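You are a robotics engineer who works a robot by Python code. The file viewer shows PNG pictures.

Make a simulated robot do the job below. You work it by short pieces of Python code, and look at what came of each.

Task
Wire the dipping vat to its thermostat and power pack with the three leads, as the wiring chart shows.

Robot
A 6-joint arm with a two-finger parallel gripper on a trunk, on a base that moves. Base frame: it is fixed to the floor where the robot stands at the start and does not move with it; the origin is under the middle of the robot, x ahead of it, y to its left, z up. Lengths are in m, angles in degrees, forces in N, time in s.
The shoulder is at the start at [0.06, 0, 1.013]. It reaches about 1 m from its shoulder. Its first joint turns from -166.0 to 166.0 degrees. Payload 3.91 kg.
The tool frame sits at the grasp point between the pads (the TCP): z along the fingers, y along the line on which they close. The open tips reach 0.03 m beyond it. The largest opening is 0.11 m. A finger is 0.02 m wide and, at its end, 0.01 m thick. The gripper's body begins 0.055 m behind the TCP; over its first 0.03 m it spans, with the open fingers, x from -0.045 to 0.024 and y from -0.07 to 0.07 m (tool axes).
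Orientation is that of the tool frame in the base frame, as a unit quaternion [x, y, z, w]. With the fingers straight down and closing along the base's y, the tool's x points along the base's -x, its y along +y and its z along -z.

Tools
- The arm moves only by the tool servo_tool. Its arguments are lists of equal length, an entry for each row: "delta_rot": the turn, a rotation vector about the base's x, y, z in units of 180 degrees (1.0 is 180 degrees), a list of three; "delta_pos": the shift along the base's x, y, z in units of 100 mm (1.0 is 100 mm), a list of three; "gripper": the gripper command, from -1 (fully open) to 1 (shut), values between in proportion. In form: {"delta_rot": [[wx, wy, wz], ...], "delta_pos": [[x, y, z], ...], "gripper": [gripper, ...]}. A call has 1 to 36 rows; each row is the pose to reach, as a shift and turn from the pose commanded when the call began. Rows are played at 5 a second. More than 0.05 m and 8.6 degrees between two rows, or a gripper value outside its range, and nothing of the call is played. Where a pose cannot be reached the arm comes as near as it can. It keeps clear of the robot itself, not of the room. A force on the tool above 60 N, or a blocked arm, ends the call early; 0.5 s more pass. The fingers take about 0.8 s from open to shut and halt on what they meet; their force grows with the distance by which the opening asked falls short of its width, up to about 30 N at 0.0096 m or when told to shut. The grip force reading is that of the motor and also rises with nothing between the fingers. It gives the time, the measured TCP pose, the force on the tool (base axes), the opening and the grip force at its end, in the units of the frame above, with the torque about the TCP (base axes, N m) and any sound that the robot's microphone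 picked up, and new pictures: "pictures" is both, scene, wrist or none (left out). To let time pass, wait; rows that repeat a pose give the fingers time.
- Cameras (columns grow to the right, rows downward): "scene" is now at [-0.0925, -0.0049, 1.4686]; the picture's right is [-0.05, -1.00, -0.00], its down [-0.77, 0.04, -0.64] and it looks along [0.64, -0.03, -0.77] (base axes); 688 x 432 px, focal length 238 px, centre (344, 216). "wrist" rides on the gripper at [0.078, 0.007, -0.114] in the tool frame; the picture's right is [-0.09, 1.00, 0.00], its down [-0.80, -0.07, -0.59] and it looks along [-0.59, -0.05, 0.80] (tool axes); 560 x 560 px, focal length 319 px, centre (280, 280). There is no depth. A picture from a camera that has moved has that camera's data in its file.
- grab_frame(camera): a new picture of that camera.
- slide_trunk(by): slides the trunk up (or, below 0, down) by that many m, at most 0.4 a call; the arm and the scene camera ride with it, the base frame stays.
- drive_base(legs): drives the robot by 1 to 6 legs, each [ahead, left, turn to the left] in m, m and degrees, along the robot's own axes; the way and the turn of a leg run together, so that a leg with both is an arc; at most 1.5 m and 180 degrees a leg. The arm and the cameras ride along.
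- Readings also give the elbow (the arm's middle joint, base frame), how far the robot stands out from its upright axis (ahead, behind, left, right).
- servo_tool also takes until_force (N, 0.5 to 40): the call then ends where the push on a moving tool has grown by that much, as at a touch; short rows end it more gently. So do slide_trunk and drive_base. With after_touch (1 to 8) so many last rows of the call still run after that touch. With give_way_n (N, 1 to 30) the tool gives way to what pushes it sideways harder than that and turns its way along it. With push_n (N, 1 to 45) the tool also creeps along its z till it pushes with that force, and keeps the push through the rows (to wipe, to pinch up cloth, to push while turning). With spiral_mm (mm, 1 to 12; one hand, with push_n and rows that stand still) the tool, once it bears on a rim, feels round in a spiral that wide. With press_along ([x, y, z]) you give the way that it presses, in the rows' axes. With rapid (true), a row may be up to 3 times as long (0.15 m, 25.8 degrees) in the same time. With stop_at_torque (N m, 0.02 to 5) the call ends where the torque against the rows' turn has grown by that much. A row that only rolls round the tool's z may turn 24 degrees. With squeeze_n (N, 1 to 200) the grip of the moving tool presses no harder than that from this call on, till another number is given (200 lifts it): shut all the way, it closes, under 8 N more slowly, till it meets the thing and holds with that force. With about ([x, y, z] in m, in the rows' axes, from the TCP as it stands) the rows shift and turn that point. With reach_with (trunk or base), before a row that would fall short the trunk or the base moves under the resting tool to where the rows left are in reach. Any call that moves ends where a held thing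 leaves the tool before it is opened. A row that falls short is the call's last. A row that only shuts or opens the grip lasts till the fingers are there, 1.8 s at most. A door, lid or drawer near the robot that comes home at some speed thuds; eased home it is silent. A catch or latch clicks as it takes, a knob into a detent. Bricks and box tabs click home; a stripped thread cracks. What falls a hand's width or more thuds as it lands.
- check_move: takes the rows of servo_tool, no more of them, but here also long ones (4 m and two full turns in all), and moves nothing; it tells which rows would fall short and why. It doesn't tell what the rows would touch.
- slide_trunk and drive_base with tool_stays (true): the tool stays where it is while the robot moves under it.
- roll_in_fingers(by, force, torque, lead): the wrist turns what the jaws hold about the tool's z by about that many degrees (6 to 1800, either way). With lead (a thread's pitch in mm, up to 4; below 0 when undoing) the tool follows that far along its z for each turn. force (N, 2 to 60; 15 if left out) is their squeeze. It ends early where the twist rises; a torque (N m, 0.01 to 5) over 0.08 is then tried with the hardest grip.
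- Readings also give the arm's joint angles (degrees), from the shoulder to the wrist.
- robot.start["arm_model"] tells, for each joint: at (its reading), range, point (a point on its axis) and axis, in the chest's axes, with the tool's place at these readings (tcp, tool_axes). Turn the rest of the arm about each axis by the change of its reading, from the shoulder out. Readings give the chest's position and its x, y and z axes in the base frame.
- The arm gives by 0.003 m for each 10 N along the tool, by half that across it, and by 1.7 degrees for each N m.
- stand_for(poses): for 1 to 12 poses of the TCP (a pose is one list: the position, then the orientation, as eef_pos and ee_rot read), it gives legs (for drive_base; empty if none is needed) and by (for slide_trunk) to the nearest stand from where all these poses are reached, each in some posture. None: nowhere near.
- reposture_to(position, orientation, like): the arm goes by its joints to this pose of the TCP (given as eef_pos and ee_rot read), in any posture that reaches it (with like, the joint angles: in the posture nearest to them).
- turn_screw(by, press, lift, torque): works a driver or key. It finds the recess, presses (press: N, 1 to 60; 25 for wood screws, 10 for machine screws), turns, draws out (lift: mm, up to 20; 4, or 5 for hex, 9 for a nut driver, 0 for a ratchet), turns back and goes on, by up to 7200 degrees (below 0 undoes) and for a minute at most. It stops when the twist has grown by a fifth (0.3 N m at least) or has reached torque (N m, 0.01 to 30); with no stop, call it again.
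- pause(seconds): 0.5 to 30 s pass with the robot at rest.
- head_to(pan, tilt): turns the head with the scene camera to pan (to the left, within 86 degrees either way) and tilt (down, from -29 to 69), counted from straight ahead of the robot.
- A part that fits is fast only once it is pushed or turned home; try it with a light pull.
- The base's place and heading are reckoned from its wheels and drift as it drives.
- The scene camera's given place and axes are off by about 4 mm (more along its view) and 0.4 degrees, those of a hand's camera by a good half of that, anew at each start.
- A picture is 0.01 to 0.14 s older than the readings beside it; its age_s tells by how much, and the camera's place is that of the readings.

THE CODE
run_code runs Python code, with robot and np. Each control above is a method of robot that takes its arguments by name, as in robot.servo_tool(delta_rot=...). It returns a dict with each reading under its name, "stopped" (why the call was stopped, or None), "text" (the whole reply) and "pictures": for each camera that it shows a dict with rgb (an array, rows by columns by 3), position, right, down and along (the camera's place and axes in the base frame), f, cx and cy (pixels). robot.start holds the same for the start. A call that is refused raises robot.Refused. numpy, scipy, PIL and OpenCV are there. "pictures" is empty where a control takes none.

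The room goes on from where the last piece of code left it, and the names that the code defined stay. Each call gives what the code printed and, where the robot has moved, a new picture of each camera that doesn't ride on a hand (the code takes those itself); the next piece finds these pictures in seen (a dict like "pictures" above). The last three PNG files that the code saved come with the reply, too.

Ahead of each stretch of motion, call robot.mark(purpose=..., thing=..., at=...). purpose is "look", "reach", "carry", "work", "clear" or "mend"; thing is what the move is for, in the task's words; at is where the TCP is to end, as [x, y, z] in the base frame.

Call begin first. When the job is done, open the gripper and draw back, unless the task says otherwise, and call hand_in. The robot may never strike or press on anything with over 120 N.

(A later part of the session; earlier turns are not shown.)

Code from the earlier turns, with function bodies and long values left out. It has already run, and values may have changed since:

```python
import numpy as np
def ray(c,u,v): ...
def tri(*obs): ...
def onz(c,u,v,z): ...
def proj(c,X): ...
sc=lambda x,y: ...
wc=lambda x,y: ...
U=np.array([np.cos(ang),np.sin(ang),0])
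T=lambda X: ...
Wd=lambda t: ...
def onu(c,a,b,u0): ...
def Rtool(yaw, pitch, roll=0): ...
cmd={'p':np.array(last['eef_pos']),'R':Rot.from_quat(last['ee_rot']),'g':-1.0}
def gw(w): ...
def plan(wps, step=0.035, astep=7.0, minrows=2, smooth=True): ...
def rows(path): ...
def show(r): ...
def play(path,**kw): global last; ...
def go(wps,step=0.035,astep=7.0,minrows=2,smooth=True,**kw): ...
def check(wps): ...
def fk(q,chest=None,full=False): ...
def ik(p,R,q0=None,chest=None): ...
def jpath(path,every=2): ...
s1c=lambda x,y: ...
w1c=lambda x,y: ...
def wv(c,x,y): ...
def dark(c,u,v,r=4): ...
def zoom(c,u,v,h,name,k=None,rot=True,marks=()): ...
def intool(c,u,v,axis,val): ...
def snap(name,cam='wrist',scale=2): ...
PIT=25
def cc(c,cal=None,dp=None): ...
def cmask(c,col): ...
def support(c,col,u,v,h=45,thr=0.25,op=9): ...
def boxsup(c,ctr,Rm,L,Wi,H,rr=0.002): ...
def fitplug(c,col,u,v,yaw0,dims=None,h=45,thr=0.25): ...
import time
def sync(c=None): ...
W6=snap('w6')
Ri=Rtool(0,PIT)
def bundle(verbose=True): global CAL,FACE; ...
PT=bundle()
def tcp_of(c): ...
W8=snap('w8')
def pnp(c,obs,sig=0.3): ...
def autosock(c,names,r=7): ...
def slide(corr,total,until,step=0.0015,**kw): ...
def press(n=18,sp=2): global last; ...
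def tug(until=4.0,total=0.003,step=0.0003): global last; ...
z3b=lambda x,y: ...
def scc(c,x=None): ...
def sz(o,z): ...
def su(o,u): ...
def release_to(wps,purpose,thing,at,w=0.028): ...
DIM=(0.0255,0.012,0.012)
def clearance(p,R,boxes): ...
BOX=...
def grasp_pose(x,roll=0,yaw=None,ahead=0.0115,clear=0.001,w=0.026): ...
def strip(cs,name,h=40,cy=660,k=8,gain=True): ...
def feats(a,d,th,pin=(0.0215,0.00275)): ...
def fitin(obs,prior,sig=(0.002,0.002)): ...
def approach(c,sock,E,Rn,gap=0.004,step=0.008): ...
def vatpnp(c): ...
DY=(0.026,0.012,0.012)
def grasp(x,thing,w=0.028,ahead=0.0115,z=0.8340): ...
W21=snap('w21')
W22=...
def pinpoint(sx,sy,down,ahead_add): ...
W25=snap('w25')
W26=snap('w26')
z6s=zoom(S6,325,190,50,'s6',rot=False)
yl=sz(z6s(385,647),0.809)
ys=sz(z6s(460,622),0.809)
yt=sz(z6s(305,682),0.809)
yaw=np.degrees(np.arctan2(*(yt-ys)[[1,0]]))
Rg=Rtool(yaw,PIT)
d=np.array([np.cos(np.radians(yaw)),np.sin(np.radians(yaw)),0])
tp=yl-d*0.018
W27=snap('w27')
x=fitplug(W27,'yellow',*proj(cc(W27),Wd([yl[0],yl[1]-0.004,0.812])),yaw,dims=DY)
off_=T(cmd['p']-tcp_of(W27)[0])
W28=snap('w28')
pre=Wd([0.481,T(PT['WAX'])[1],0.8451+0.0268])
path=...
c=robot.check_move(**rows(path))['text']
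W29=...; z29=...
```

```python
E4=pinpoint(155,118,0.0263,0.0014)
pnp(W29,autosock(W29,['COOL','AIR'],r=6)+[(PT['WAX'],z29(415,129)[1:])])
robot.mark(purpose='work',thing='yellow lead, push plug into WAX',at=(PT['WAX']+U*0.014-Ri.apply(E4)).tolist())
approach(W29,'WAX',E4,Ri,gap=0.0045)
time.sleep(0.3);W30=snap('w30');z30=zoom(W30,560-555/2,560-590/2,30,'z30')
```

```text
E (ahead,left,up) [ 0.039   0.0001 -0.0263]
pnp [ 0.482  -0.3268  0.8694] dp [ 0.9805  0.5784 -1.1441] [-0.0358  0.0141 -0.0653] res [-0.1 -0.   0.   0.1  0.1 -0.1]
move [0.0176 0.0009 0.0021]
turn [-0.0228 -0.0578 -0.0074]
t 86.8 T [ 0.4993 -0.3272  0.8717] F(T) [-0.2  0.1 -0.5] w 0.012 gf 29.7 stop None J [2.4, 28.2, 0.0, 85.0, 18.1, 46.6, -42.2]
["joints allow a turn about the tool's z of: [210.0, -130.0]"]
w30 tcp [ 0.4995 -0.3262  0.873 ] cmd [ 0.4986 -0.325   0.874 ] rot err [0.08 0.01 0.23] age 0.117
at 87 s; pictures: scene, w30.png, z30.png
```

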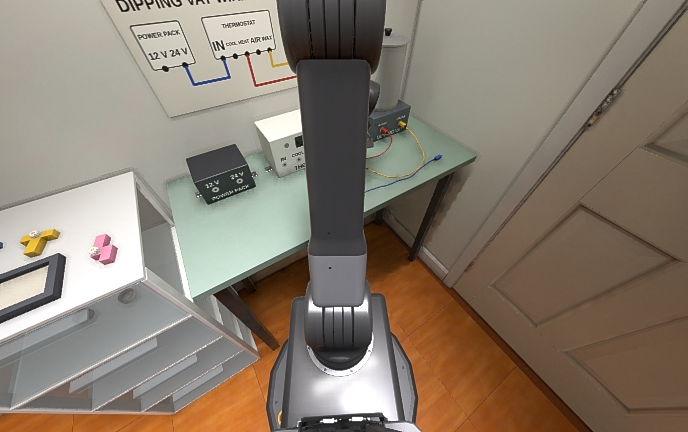

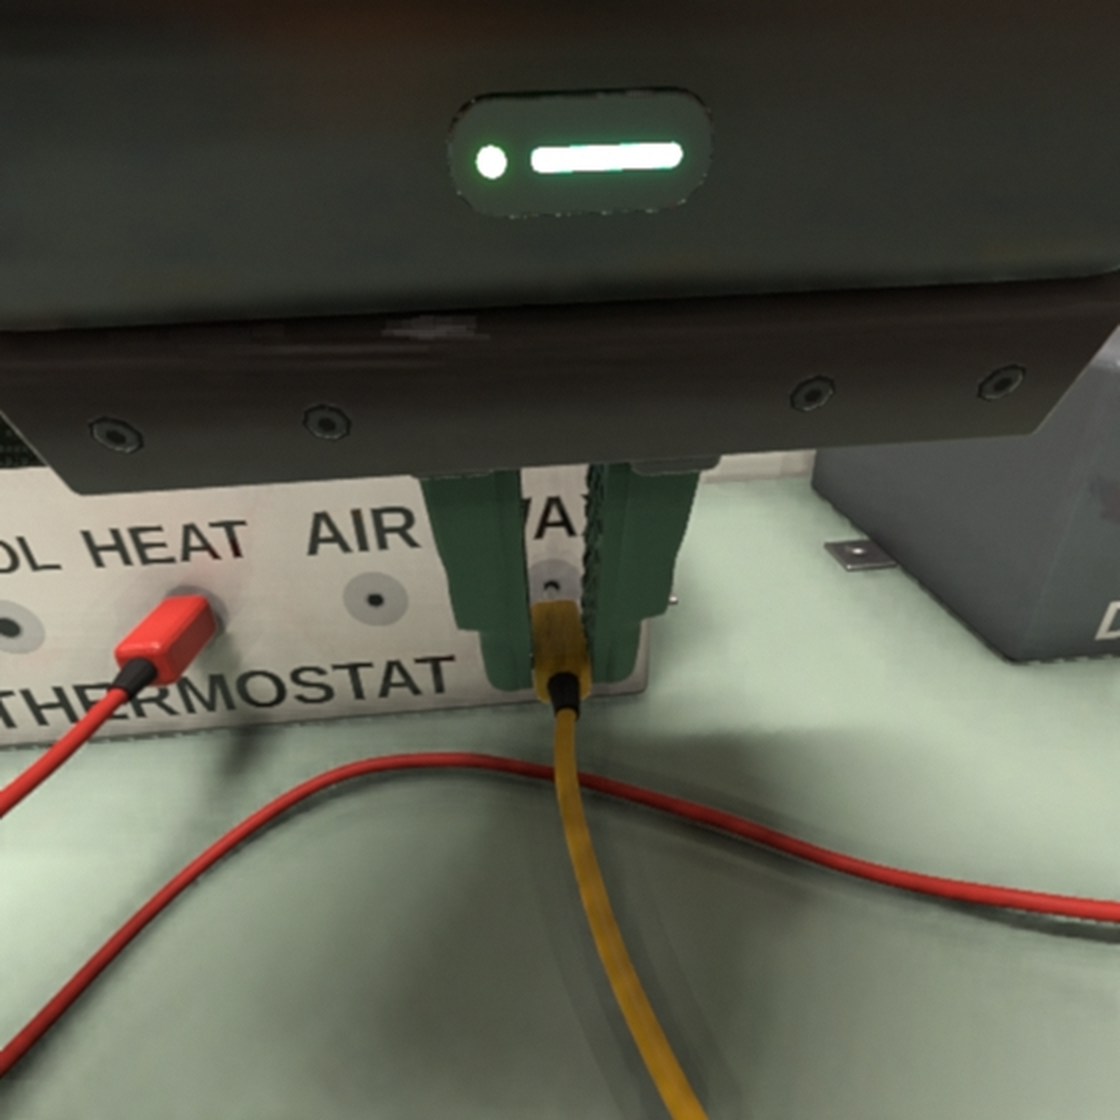

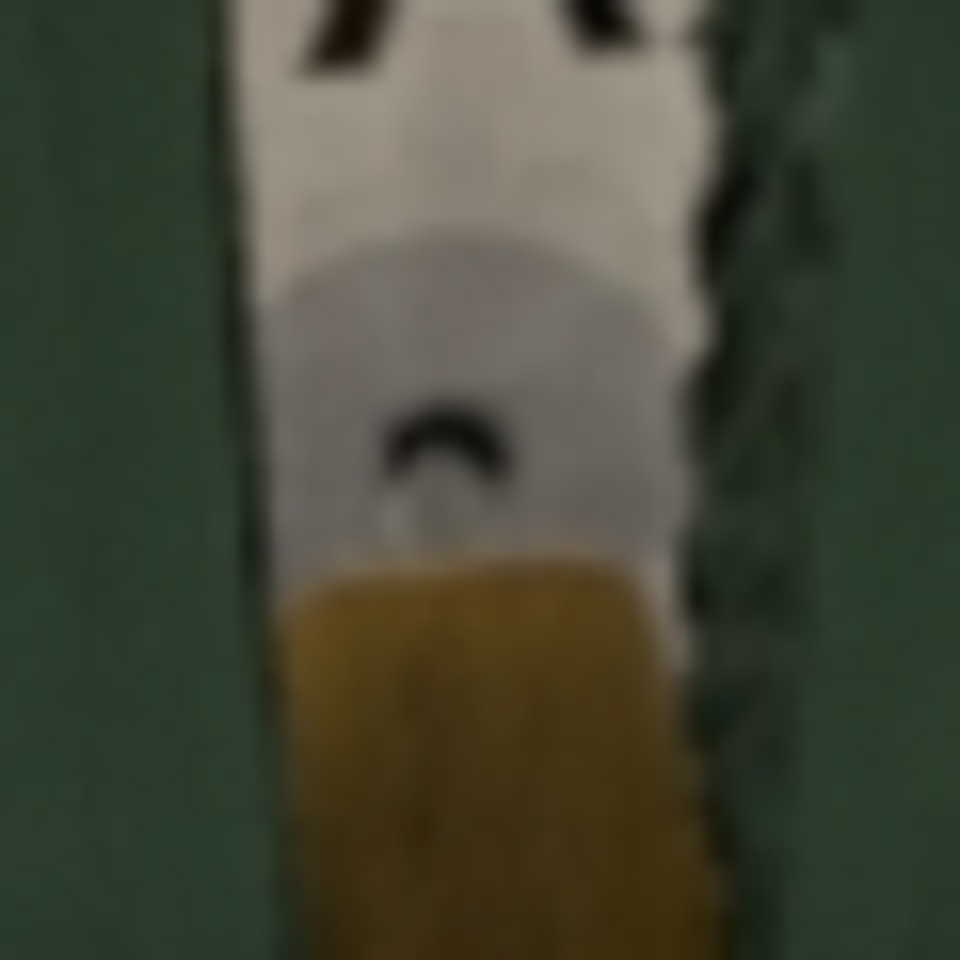

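```python
pnp(W30,autosock(W30,['AIR'],r=6)+[(PT['WAX'],z30(447,459)[1:]),(PT['COOL'],wv(W30,8,627)[1:])])
p30,R30=tcp_of(W30);d=T(PT['WAX']-p30-R30.apply(E4));print('diff',d)
r=slide((-0.0004,float(np.clip(d[2],-.001,.001))*0.4),0.016,5)
time.sleep(0.3);W31=snap('w31');z31=zoom(W31,560-555/2,560-590/2,30,'z31')
print('moved',T(W31['tcp']-W30['tcp']))
```

```text
pnp [ 0.5008 -0.3256  0.8731] dp [1.259  0.6072 0.1215] [-0.1218 -0.0141 -0.0121] res [ 0.1  0.   0.   0.1 -0.1 -0.1]
diff [ 0.0033 -0.0005 -0.0016]
t 88.6 T [ 0.5035 -0.3267  0.8727] F(T) [ 0.4 -4.2 -1. ] w 0.012 gf 29.5 stop stopped in row 6: the force on the tool changed by as much as was asked; the commanded pose now lies on the row's line, as far along as the tool got J [1.9, 28.6, 0.0, 84.6, 17.4, 46.4, -41.1]
["joints allow a turn about the tool's z of: [210.0, -130.0]", "stopped in row 6: the force on the tool changed by as much as was asked; the commanded pose now lies on the row's line, as far along as the tool got"]
stopped in row 6: the force on the tool changed by as much as was asked; the commanded pose now lies on the row's line, as far along as the tool got torque [-0.087   0.0492 -0.16  ]
w31 tcp [ 0.5065 -0.3254  0.8709] cmd [ 0.5035 -0.3267  0.8727] rot err [-0.05  0.12  0.1 ] age 0.111
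moved [ 0.007   0.0008 -0.0021]
at 89 s; pictures: scene, w31.png, z31.png
```

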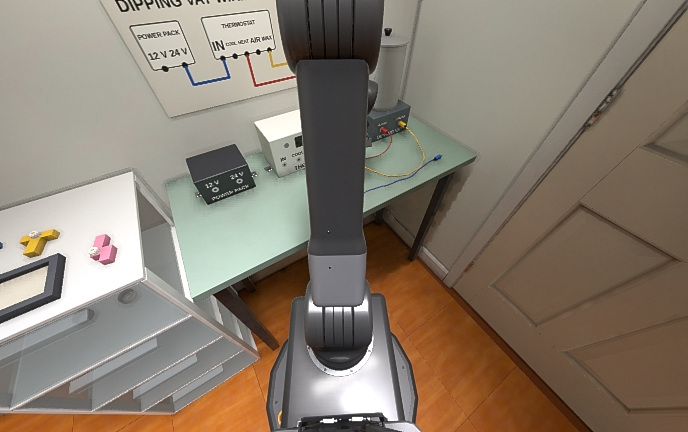

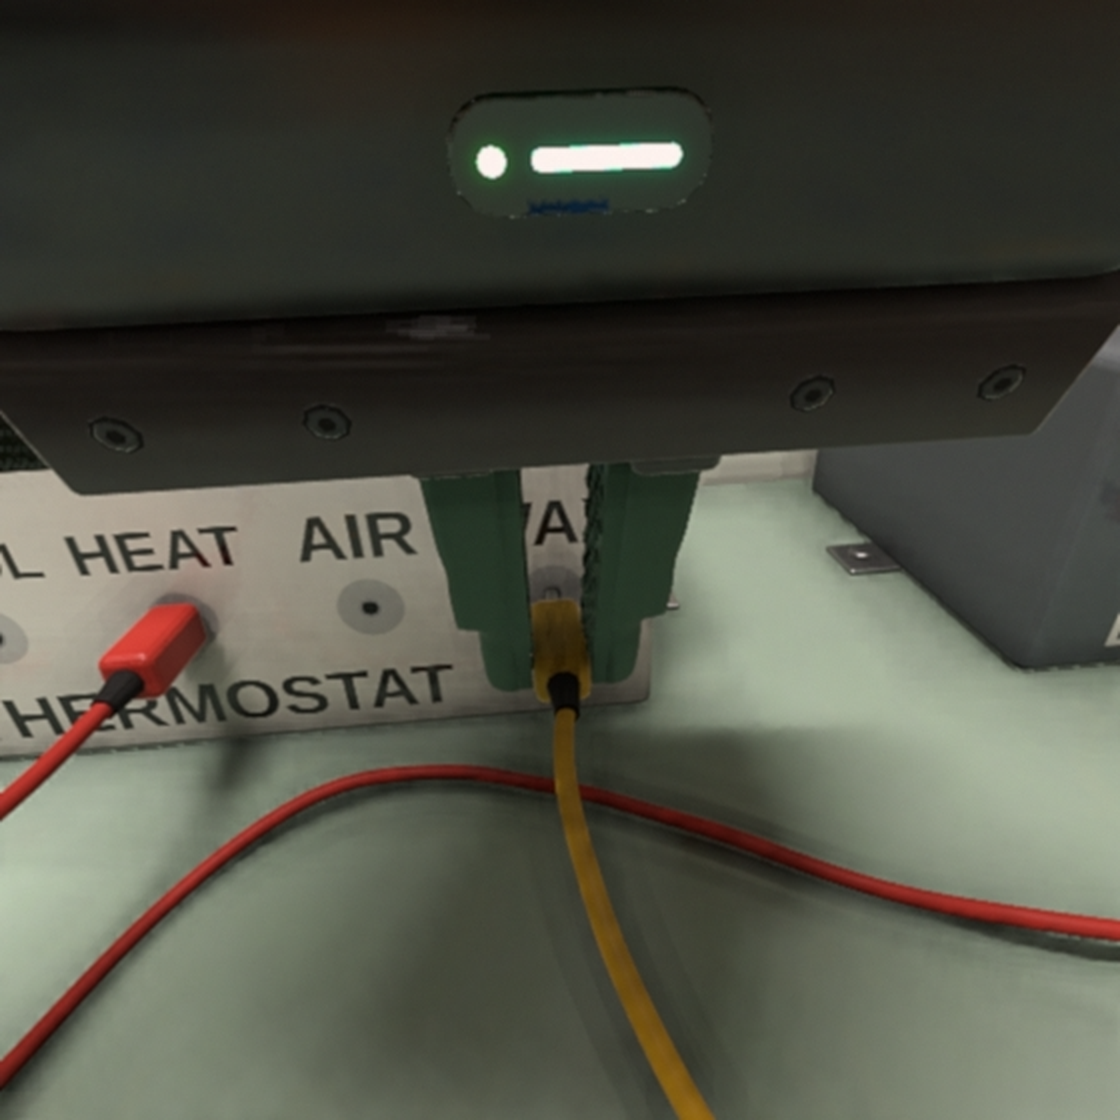

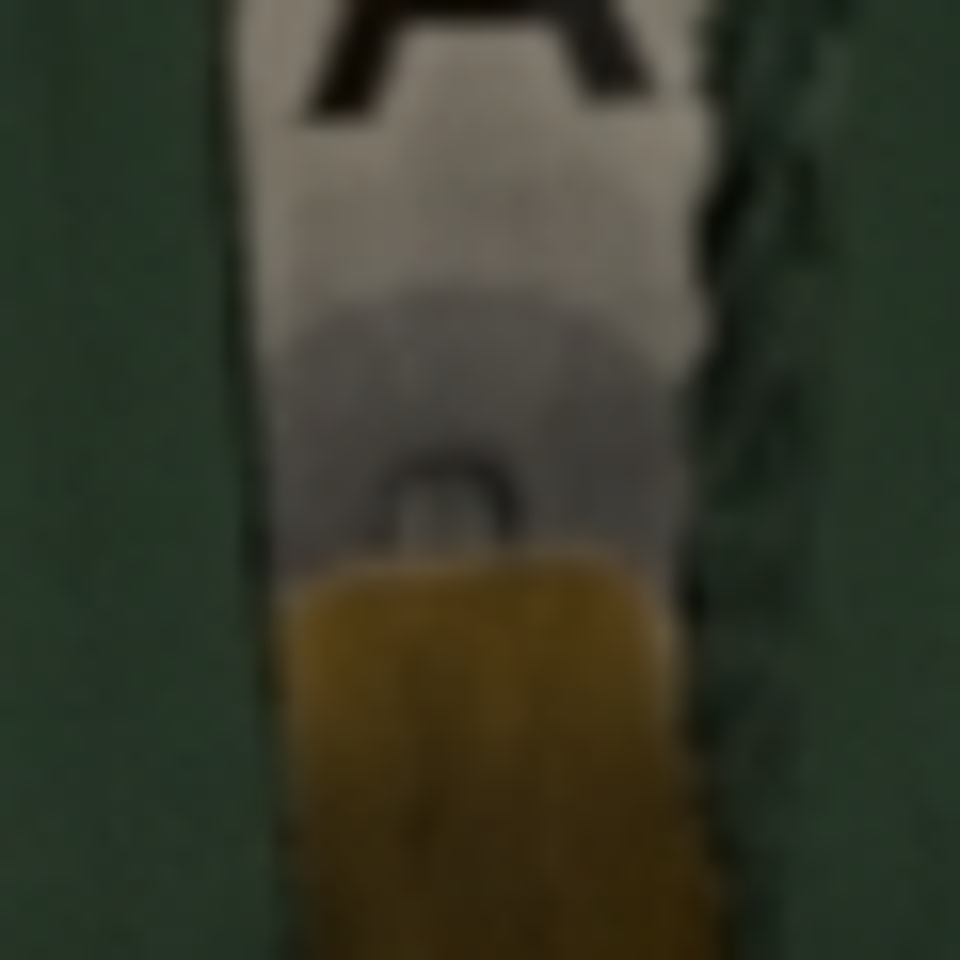

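```python
r=slide((-0.0008,-0.0002),0.025,15,step=0.002)
time.sleep(0.3);W32=snap('w32')
print('moved',T(W32['tcp']-W31['tcp']))
st=strip([W25,W31,W32],'st',h=45,k=10)
```

```text
t 91.3 T [ 0.517  -0.3264  0.8715] F(T) [-4.4 -2.8 -0.7] w 0.012 gf 30.4 stop stopped in row 11: the force on the tool changed by as much as was asked; the commanded pose now lies on the row's line, as far along as the tool got J [1.2, 30.0, 0.0, 82.6, 16.9, 47.5, -39.9]
["joints allow a turn about the tool's z of: [210.0, -130.0]", 'heard: snap', "stopped in row 11: the force on the tool changed by as much as was asked; the commanded pose now lies on the row's line, as far along as the tool got"]
stopped in row 11: the force on the tool changed by as much as was asked; the commanded pose now lies on the row's line, as far along as the tool got torque [-0.0923  0.1212 -0.07  ]
w32 tcp [ 0.5179 -0.3268  0.8726] cmd [ 0.517  -0.3264  0.8715] rot err [-0.01  0.08 -0.03] age 0.119
moved [ 0.0114 -0.0013  0.0017]
at 91 s; pictures: scene, w32.png, st.png
```

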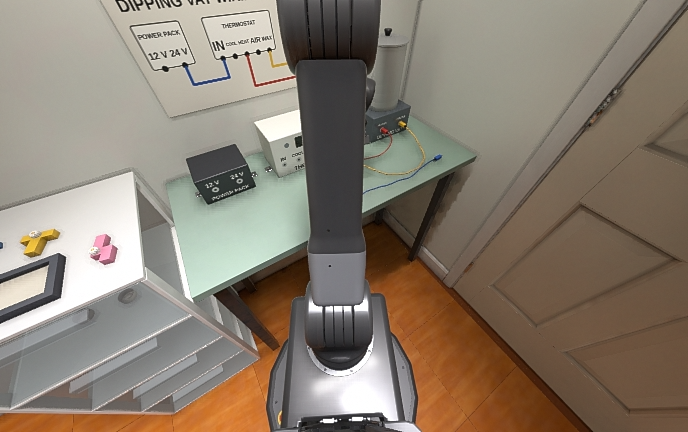

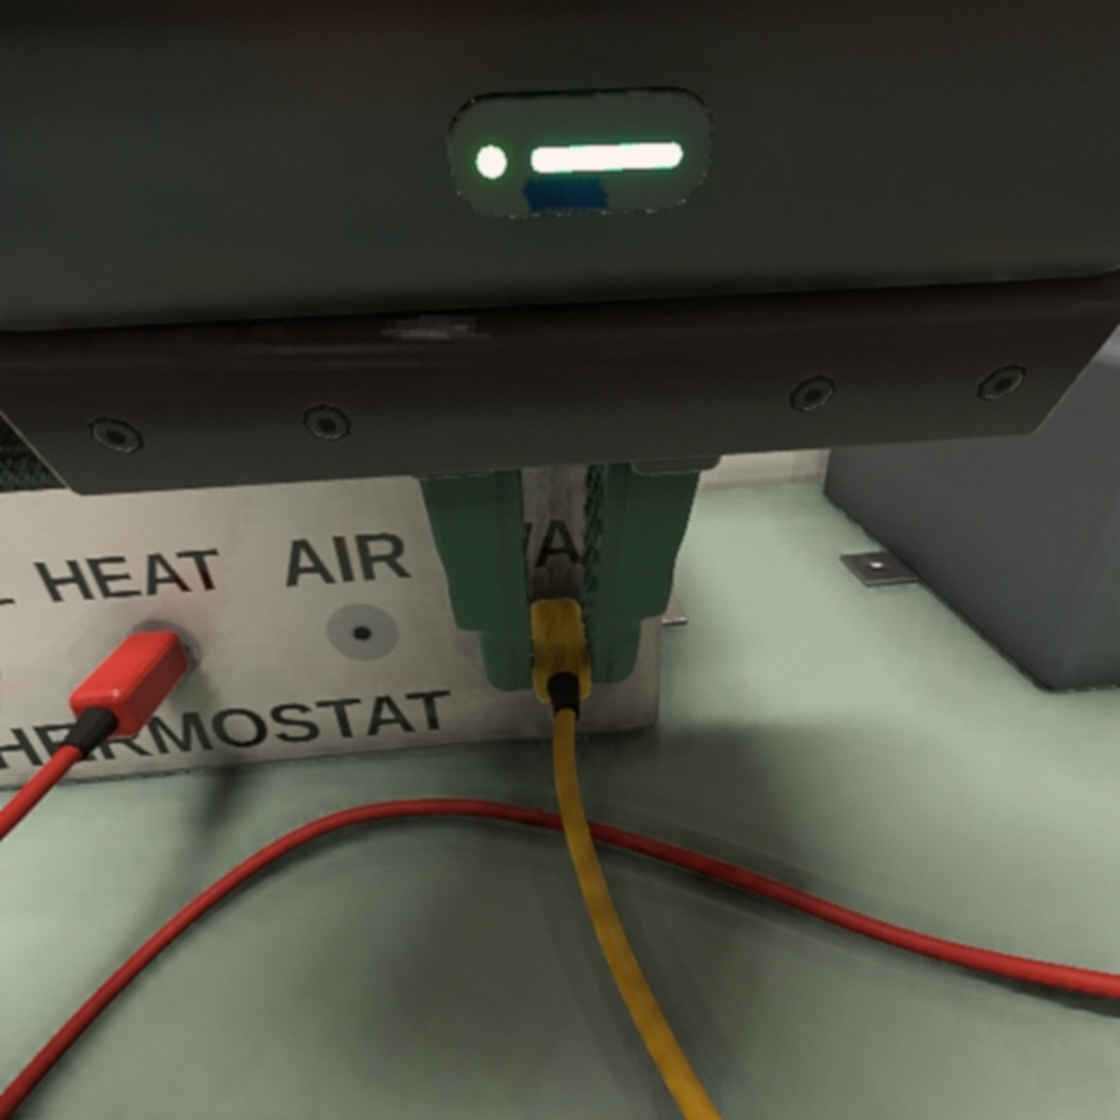

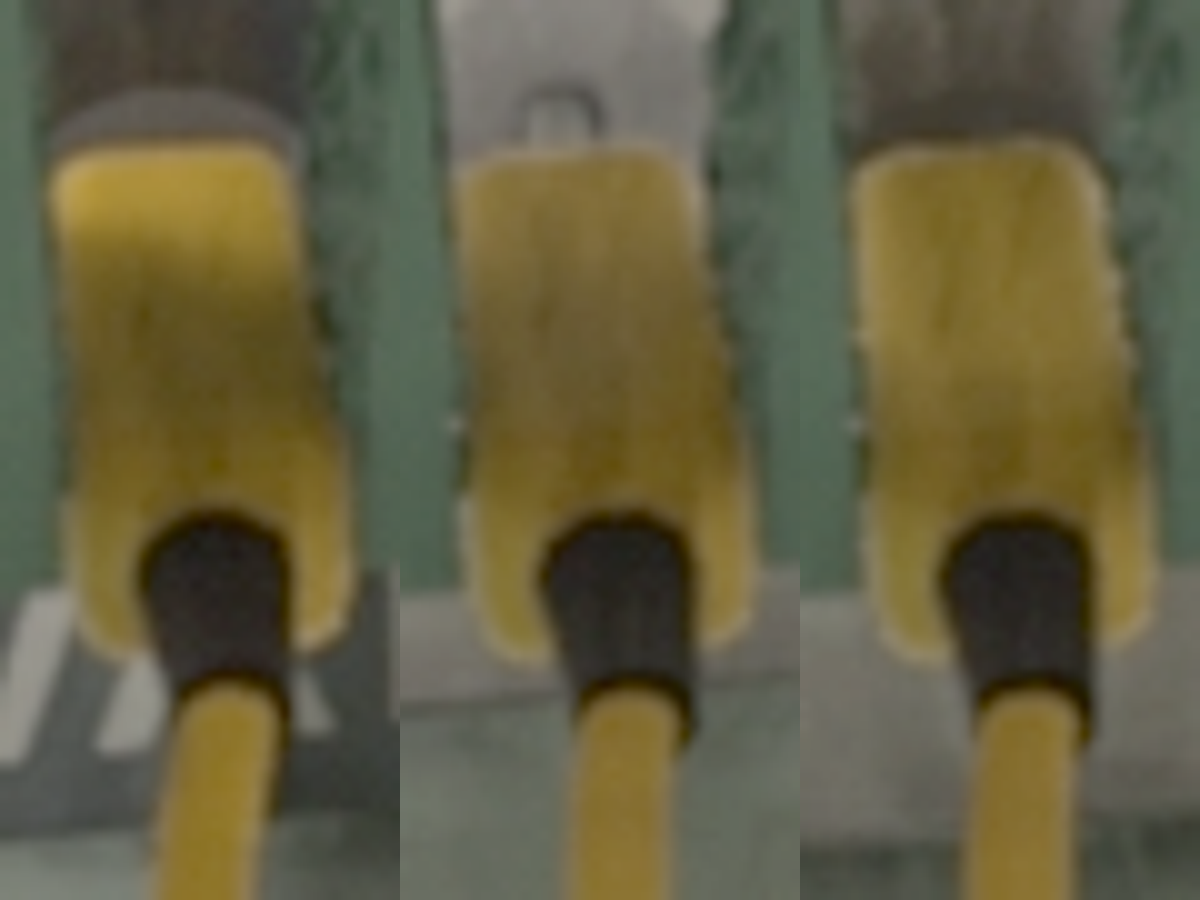

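```python
robot.mark(purpose='work',thing='yellow lead, light pull on the plug in WAX',at=(W32['tcp']-U*0.001).tolist())
r=tug(7.0,0.005,0.0005)
time.sleep(0.2);W33=snap('w33');st=strip([W32,W33],'st',h=45,k=10)
S7=robot.grab_frame(camera='scene')['pictures']['scene']
z7s=zoom(S7,410,160,50,'s7',rot=False)
```

```text
t 93.9 T [ 0.5167 -0.3262  0.871 ] F(T) [ 2.1  0.1 -0.5] w 0.012 gf 30.2 stop stopped in row 10: the force on the tool changed by as much as was asked; the commanded pose now lies on the row's line, as far along as the tool got J [1.3, 29.7, 0.0, 83.1, 17.5, 46.5, -40.4]
["joints allow a turn about the tool's z of: [210.0, -130.0]", "stopped in row 10: the force on the tool changed by as much as was asked; the commanded pose now lies on the row's line, as far along as the tool got"]
w33 tcp [ 0.5169 -0.3276  0.873 ] cmd [ 0.517  -0.3264  0.8715] rot err [-0.24 -0.79 -0.25] age 0.123
at 94 s; pictures: scene, w33.png, st.png, s7.png
```

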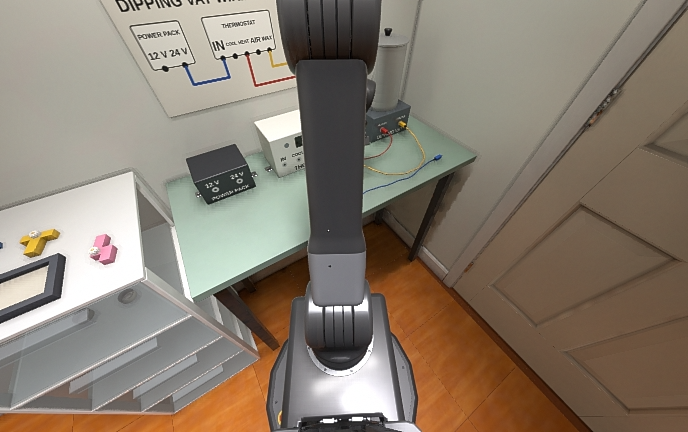

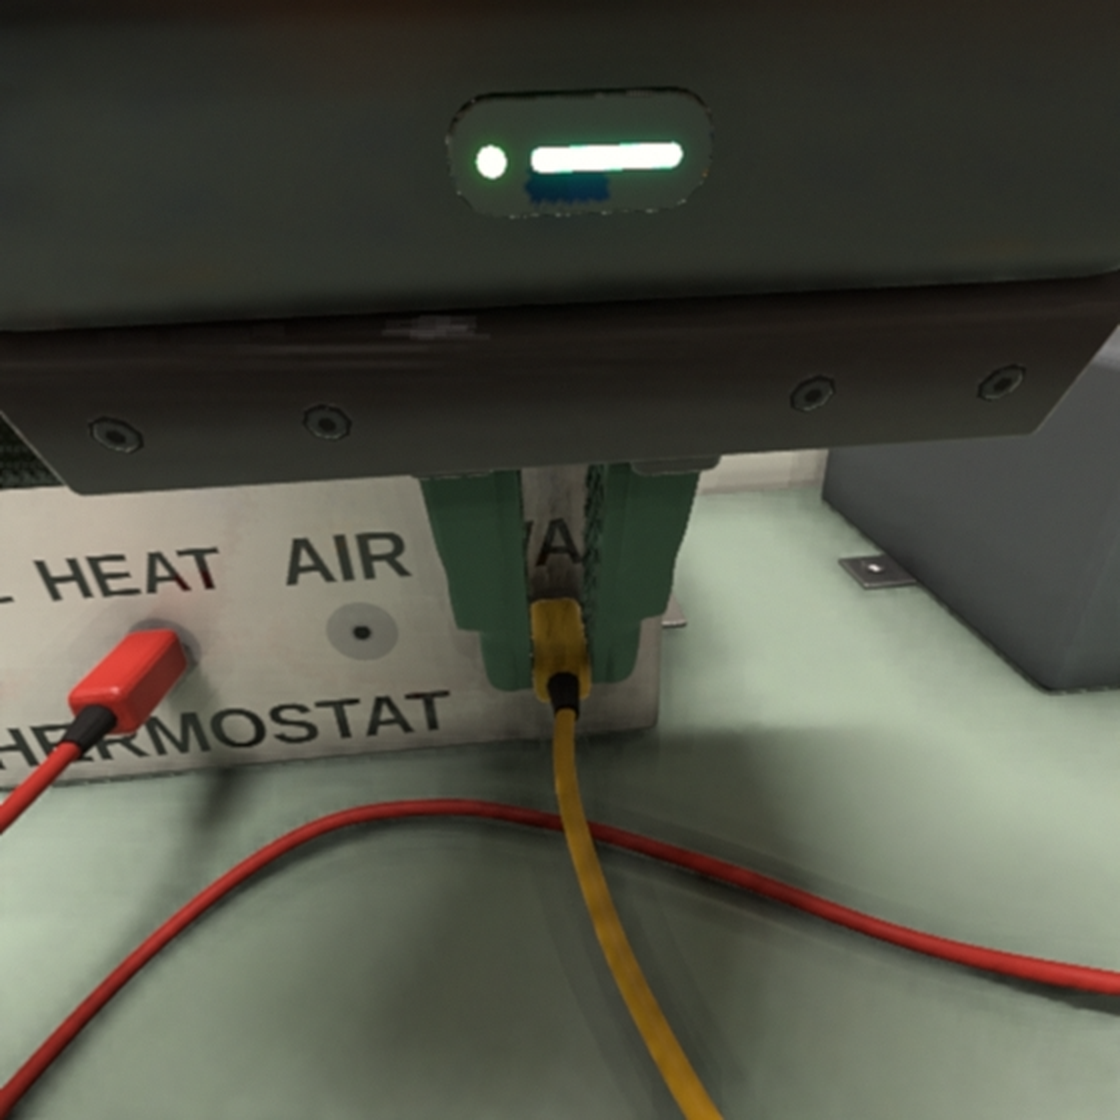

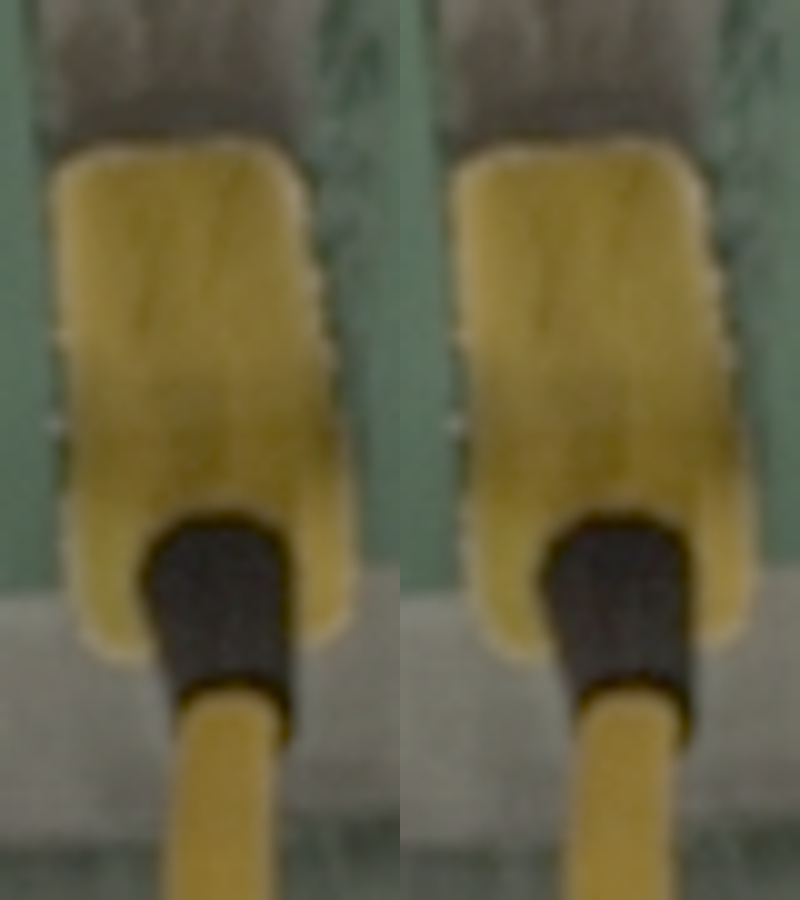

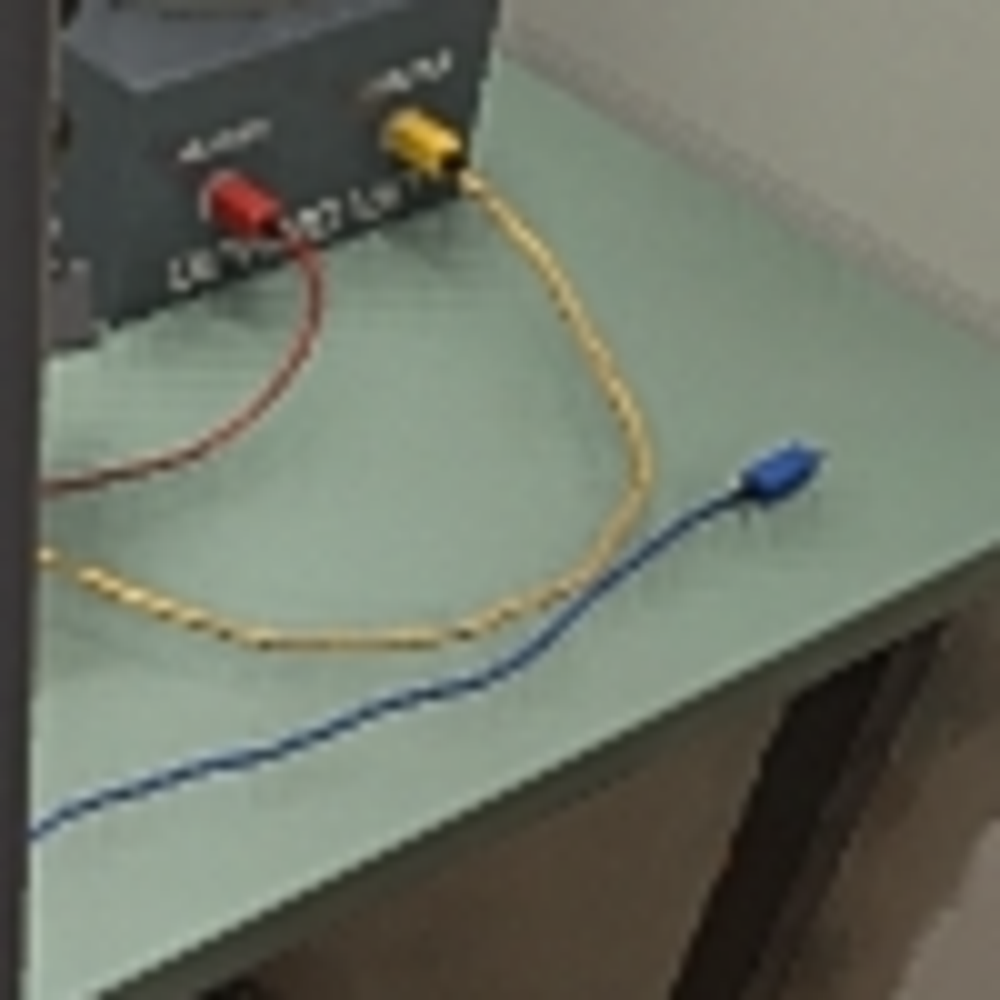

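```python
cmd.update(p=Wd([0.5155,-0.3268,0.872]),R=Ri)
yaw=91.5;Rg=Rtool(yaw,PIT);d=np.array([np.cos(np.radians(yaw)),np.sin(np.radians(yaw)),0]);bl=np.array([0.3146,-0.147,0.809])
tp=bl-d*0.018;tp[2]=0.872
release_to([(Wd([0.42,-0.265,0.925]),Rtool(42,PIT),gw(0.028)),(Wd([0.33,-0.185,0.90]),Rtool(yaw-6,PIT),gw(0.028)),(Wd(tp),Rg,gw(0.028))],'reach',('yellow lead, plug in WAX','blue lead, left plug'),Wd([*(bl-d*0.0115)[:2],0.834]))
time.sleep(0.3);W34=snap('w34')
x=fitplug(W34,'blue',*proj(cc(W34),Wd([bl[0],bl[1],0.812])),yaw,dims=DIM)
```

```text
every row is in reach 18
1 [ 0.516 -0.327  0.872] [  1.  30.   0.  83.  17.  47. -41.] 0.0
5 [ 0.474 -0.308  0.912] [  4.  23.   0.  84.  22.  57. -56.] 0.0
9 [ 0.425 -0.269  0.924] [  7.  19.   0.  87.  26.  69. -84.] 0.0
13 [ 0.371 -0.221  0.911] [   6.   16.    0.   93.   25.   77. -108.] 0.0
17 [ 0.32  -0.171  0.881] [   1.   14.    0.  102.   22.   78. -128.] 0.0
18 [ 0.315 -0.165  0.872] [   1.   14.    0.  104.   22.   77. -129.] 0.0
t 94.7 T [ 0.5164 -0.3264  0.8714] F(T) [-0.2 -0.9 -0.2] w 0.0281 gf 0.0 stop None J [1.4, 29.8, 0.0, 82.9, 17.6, 46.9, -40.8]
['mean force: [0.55, 0.34, -0.52]', "joints allow a turn about the tool's z of: [210.0, -130.0]"]
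t 99.1 T [ 0.3149 -0.166   0.8736] F(T) [-0.  -0.2 -0.2] w 0.0281 gf 0.0 stop None J [0.4, 14.2, 0.0, 103.5, 21.7, 77.1, -129.2]
["joints allow a turn about the tool's z of: [300.0, -40.0]"]
w34 tcp [ 0.3154 -0.1641  0.8742] cmd [ 0.3151 -0.165   0.872 ] rot err [0.1  0.02 0.13] age 0.126
blue [ 0.3146 -0.1497 92.9708] rms 0.78
at 99 s; pictures: scene, w34.png
```

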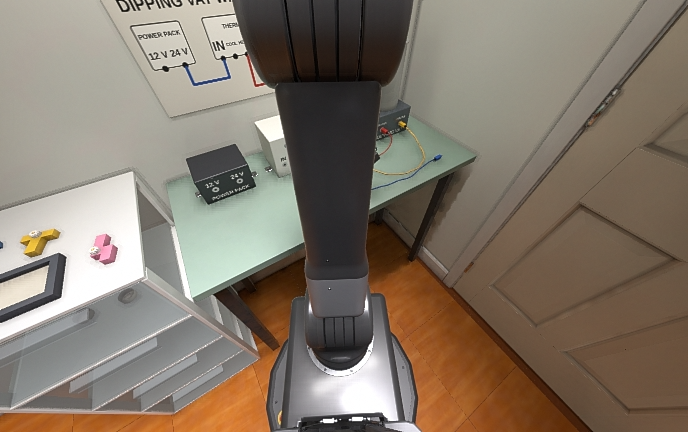

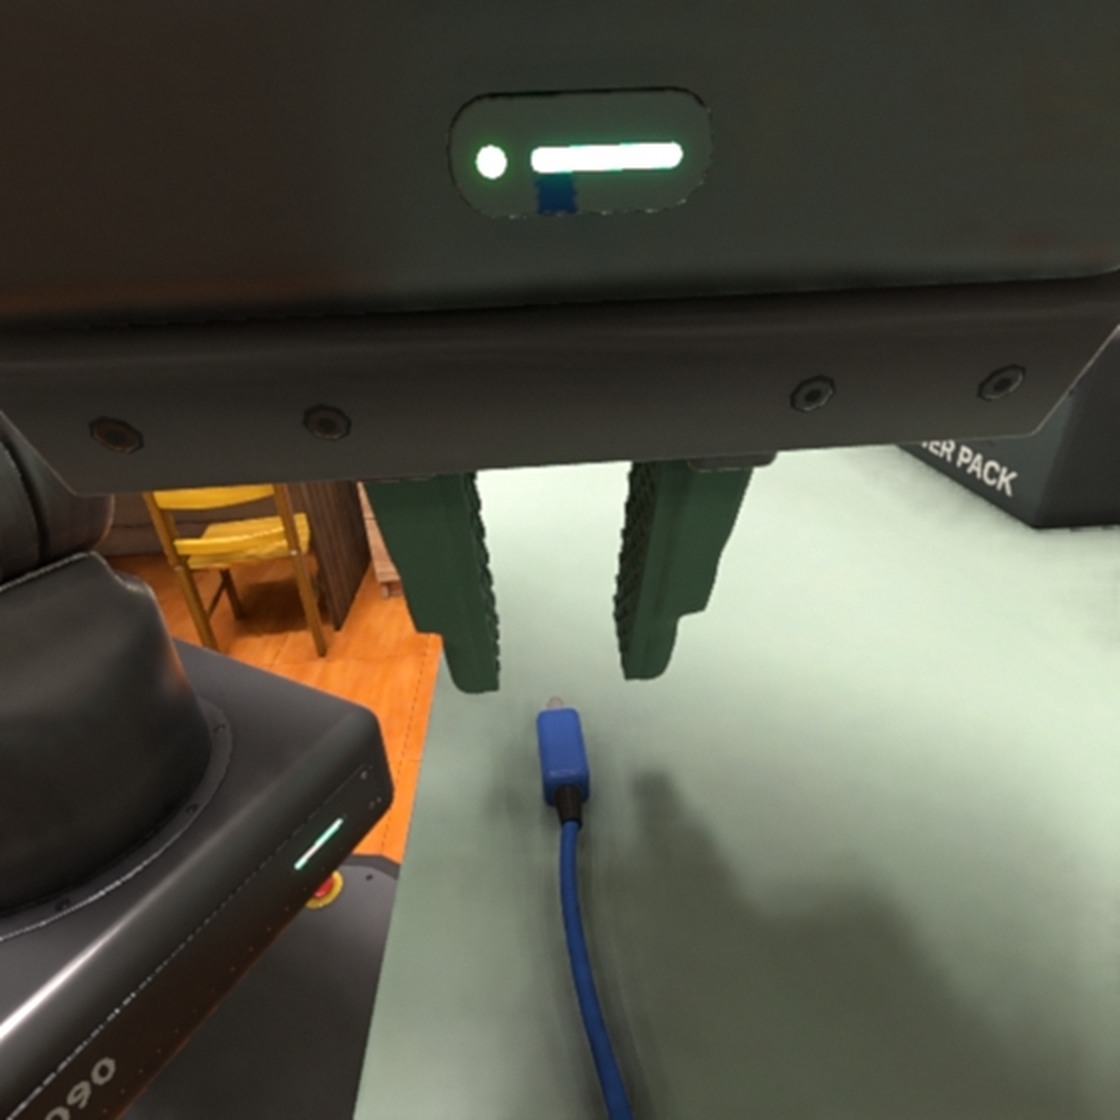

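```python
x[1]=-0.1494;x[2]=92.5
grasp(x,'blue lead, left plug',z=0.8333)
time.sleep(0.2);W35=snap('w35');st=strip([W6,W28,W35],'st',h=45,k=10)
```

```text
grasp [ 0.3151 -0.1609  0.8333] [0.2096 0.1671 0.3042]
t 101.0 T [ 0.3166 -0.161   0.8345] F(T) [ 0.  -0.1  0.3] w 0.0281 gf 0.0 stop None J [-0.4, 18.3, 0.0, 106.6, 22.5, 70.6, -132.2]
["joints allow a turn about the tool's z of: [300.0, -40.0]"]
t 101.8 T [ 0.317  -0.1612  0.8342] F(T) [-0.4  0.2  0.5] w 0.0117 gf 30.3 stop None J [-0.4, 18.4, 0.0, 106.6, 22.5, 70.6, -132.2]
['mean force: [-0.08, -0.12, 0.03]', "joints allow a turn about the tool's z of: [300.0, -40.0]"]
w35 tcp [ 0.3149 -0.1605  0.8351] cmd [ 0.3151 -0.1609  0.8333] rot err [0.19 0.34 0.08] age 0.134
at 102 s; pictures: scene, w35.png, st.png
```

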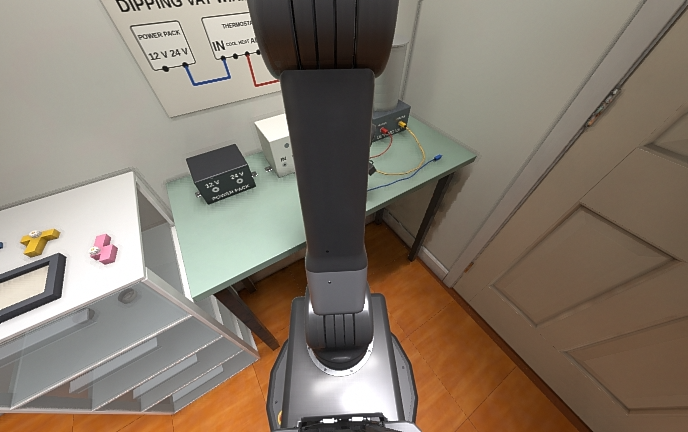

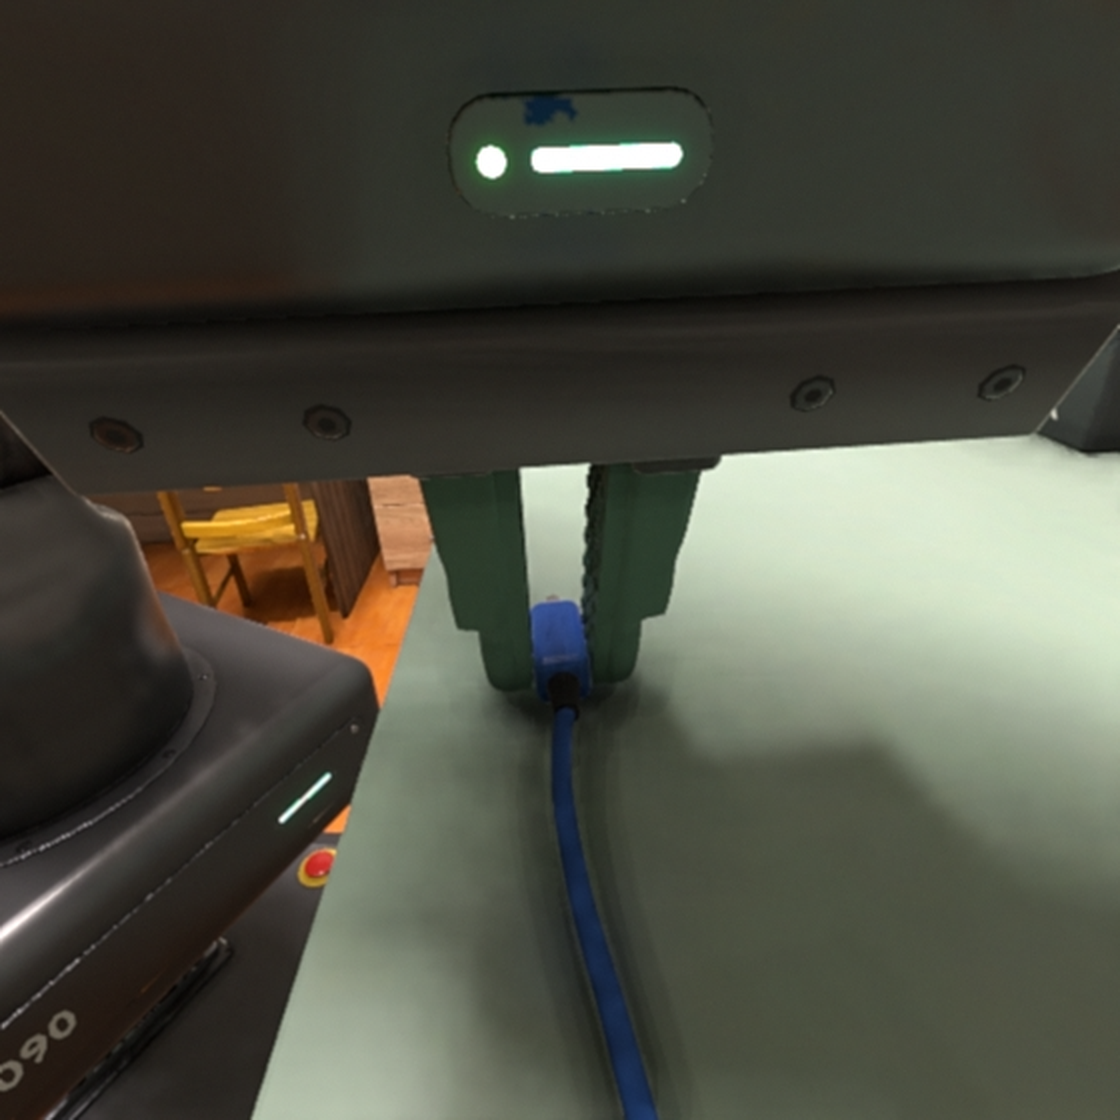

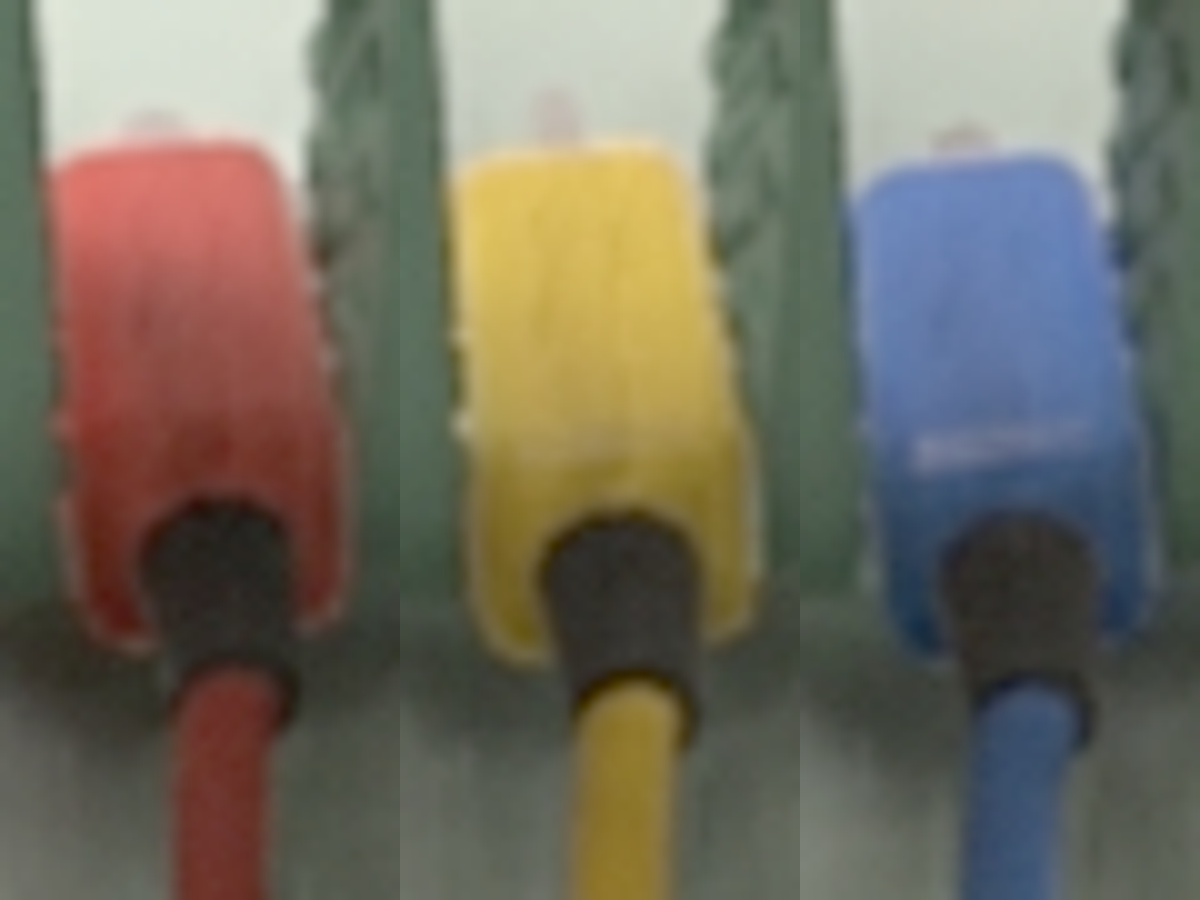

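```python
pre=Wd([0.484,T(PT['V24'])[1],0.8451+0.027])
path=plan([(cmd['p']+Wd([0.002,0.012,0.03]),cmd['R'],1),(Wd([0.345,-0.04,0.875]),Rtool(68,PIT),1),(Wd([0.41,0.012,0.875]),Rtool(25,PIT),1),(Wd([0.465,0.02,0.873]),Ri,1),(pre,Ri,1)],step=0.024,astep=7)
c=robot.check_move(**rows(path))['text'];print(c,len(path),np.min([clearance(a,b,BOX) for a,b,_ in path],0));jpath(path,3)
if c.startswith('every'):
    robot.mark(purpose='carry',thing='blue lead, plug to power pack 24 V',at=pre.tolist())
    play(path);time.sleep(0.3);W36=snap('w36');z36=zoom(W36,560-560/2,560-620/2,50,'z36');st=strip([W8,W35,W36],'st',h=45,k=10)
```

```text
every row is in reach 19 [0.0673 0.0716 0.3072]
1 [ 0.316 -0.158  0.842] [  -1.   17.    0.  106.   22.   72. -131.] 0.0
4 [ 0.327 -0.11   0.868] [  -8.   10.    0.  108.   26.   70. -116.] 0.0
7 [ 0.344 -0.044  0.875] [-21.   5.   0. 112.  28.  60. -91.] 0.0
10 [ 0.374 -0.017  0.875] [-31.   4.   0. 114.  25.  48. -62.] 0.0
13 [0.404 0.007 0.875] [-42.   5.   0. 115.  12.  37. -25.] 0.0
16 [0.445 0.017 0.874] [-48.  10.   0. 114.  -7.  32.  14.] 0.0
19 [0.484 0.019 0.872] [-48.  15.   0. 109. -14.  32.  29.] 0.0
t 106.2 T [0.484  0.0203 0.8732] F(T) [-0.2 -0.3 -0.7] w 0.0116 gf 29.5 stop None J [-47.9, 15.3, 0.0, 109.3, -14.0, 32.1, 28.9]
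["joints allow a turn about the tool's z of: [140.0, -200.0]"]
w36 tcp [0.4847 0.021  0.8723] cmd [0.484  0.0192 0.8721] rot err [ 0.25 -0.01 -0.09] age 0.102
at 106 s; pictures: scene, w36.png, z36.png, st.png
```

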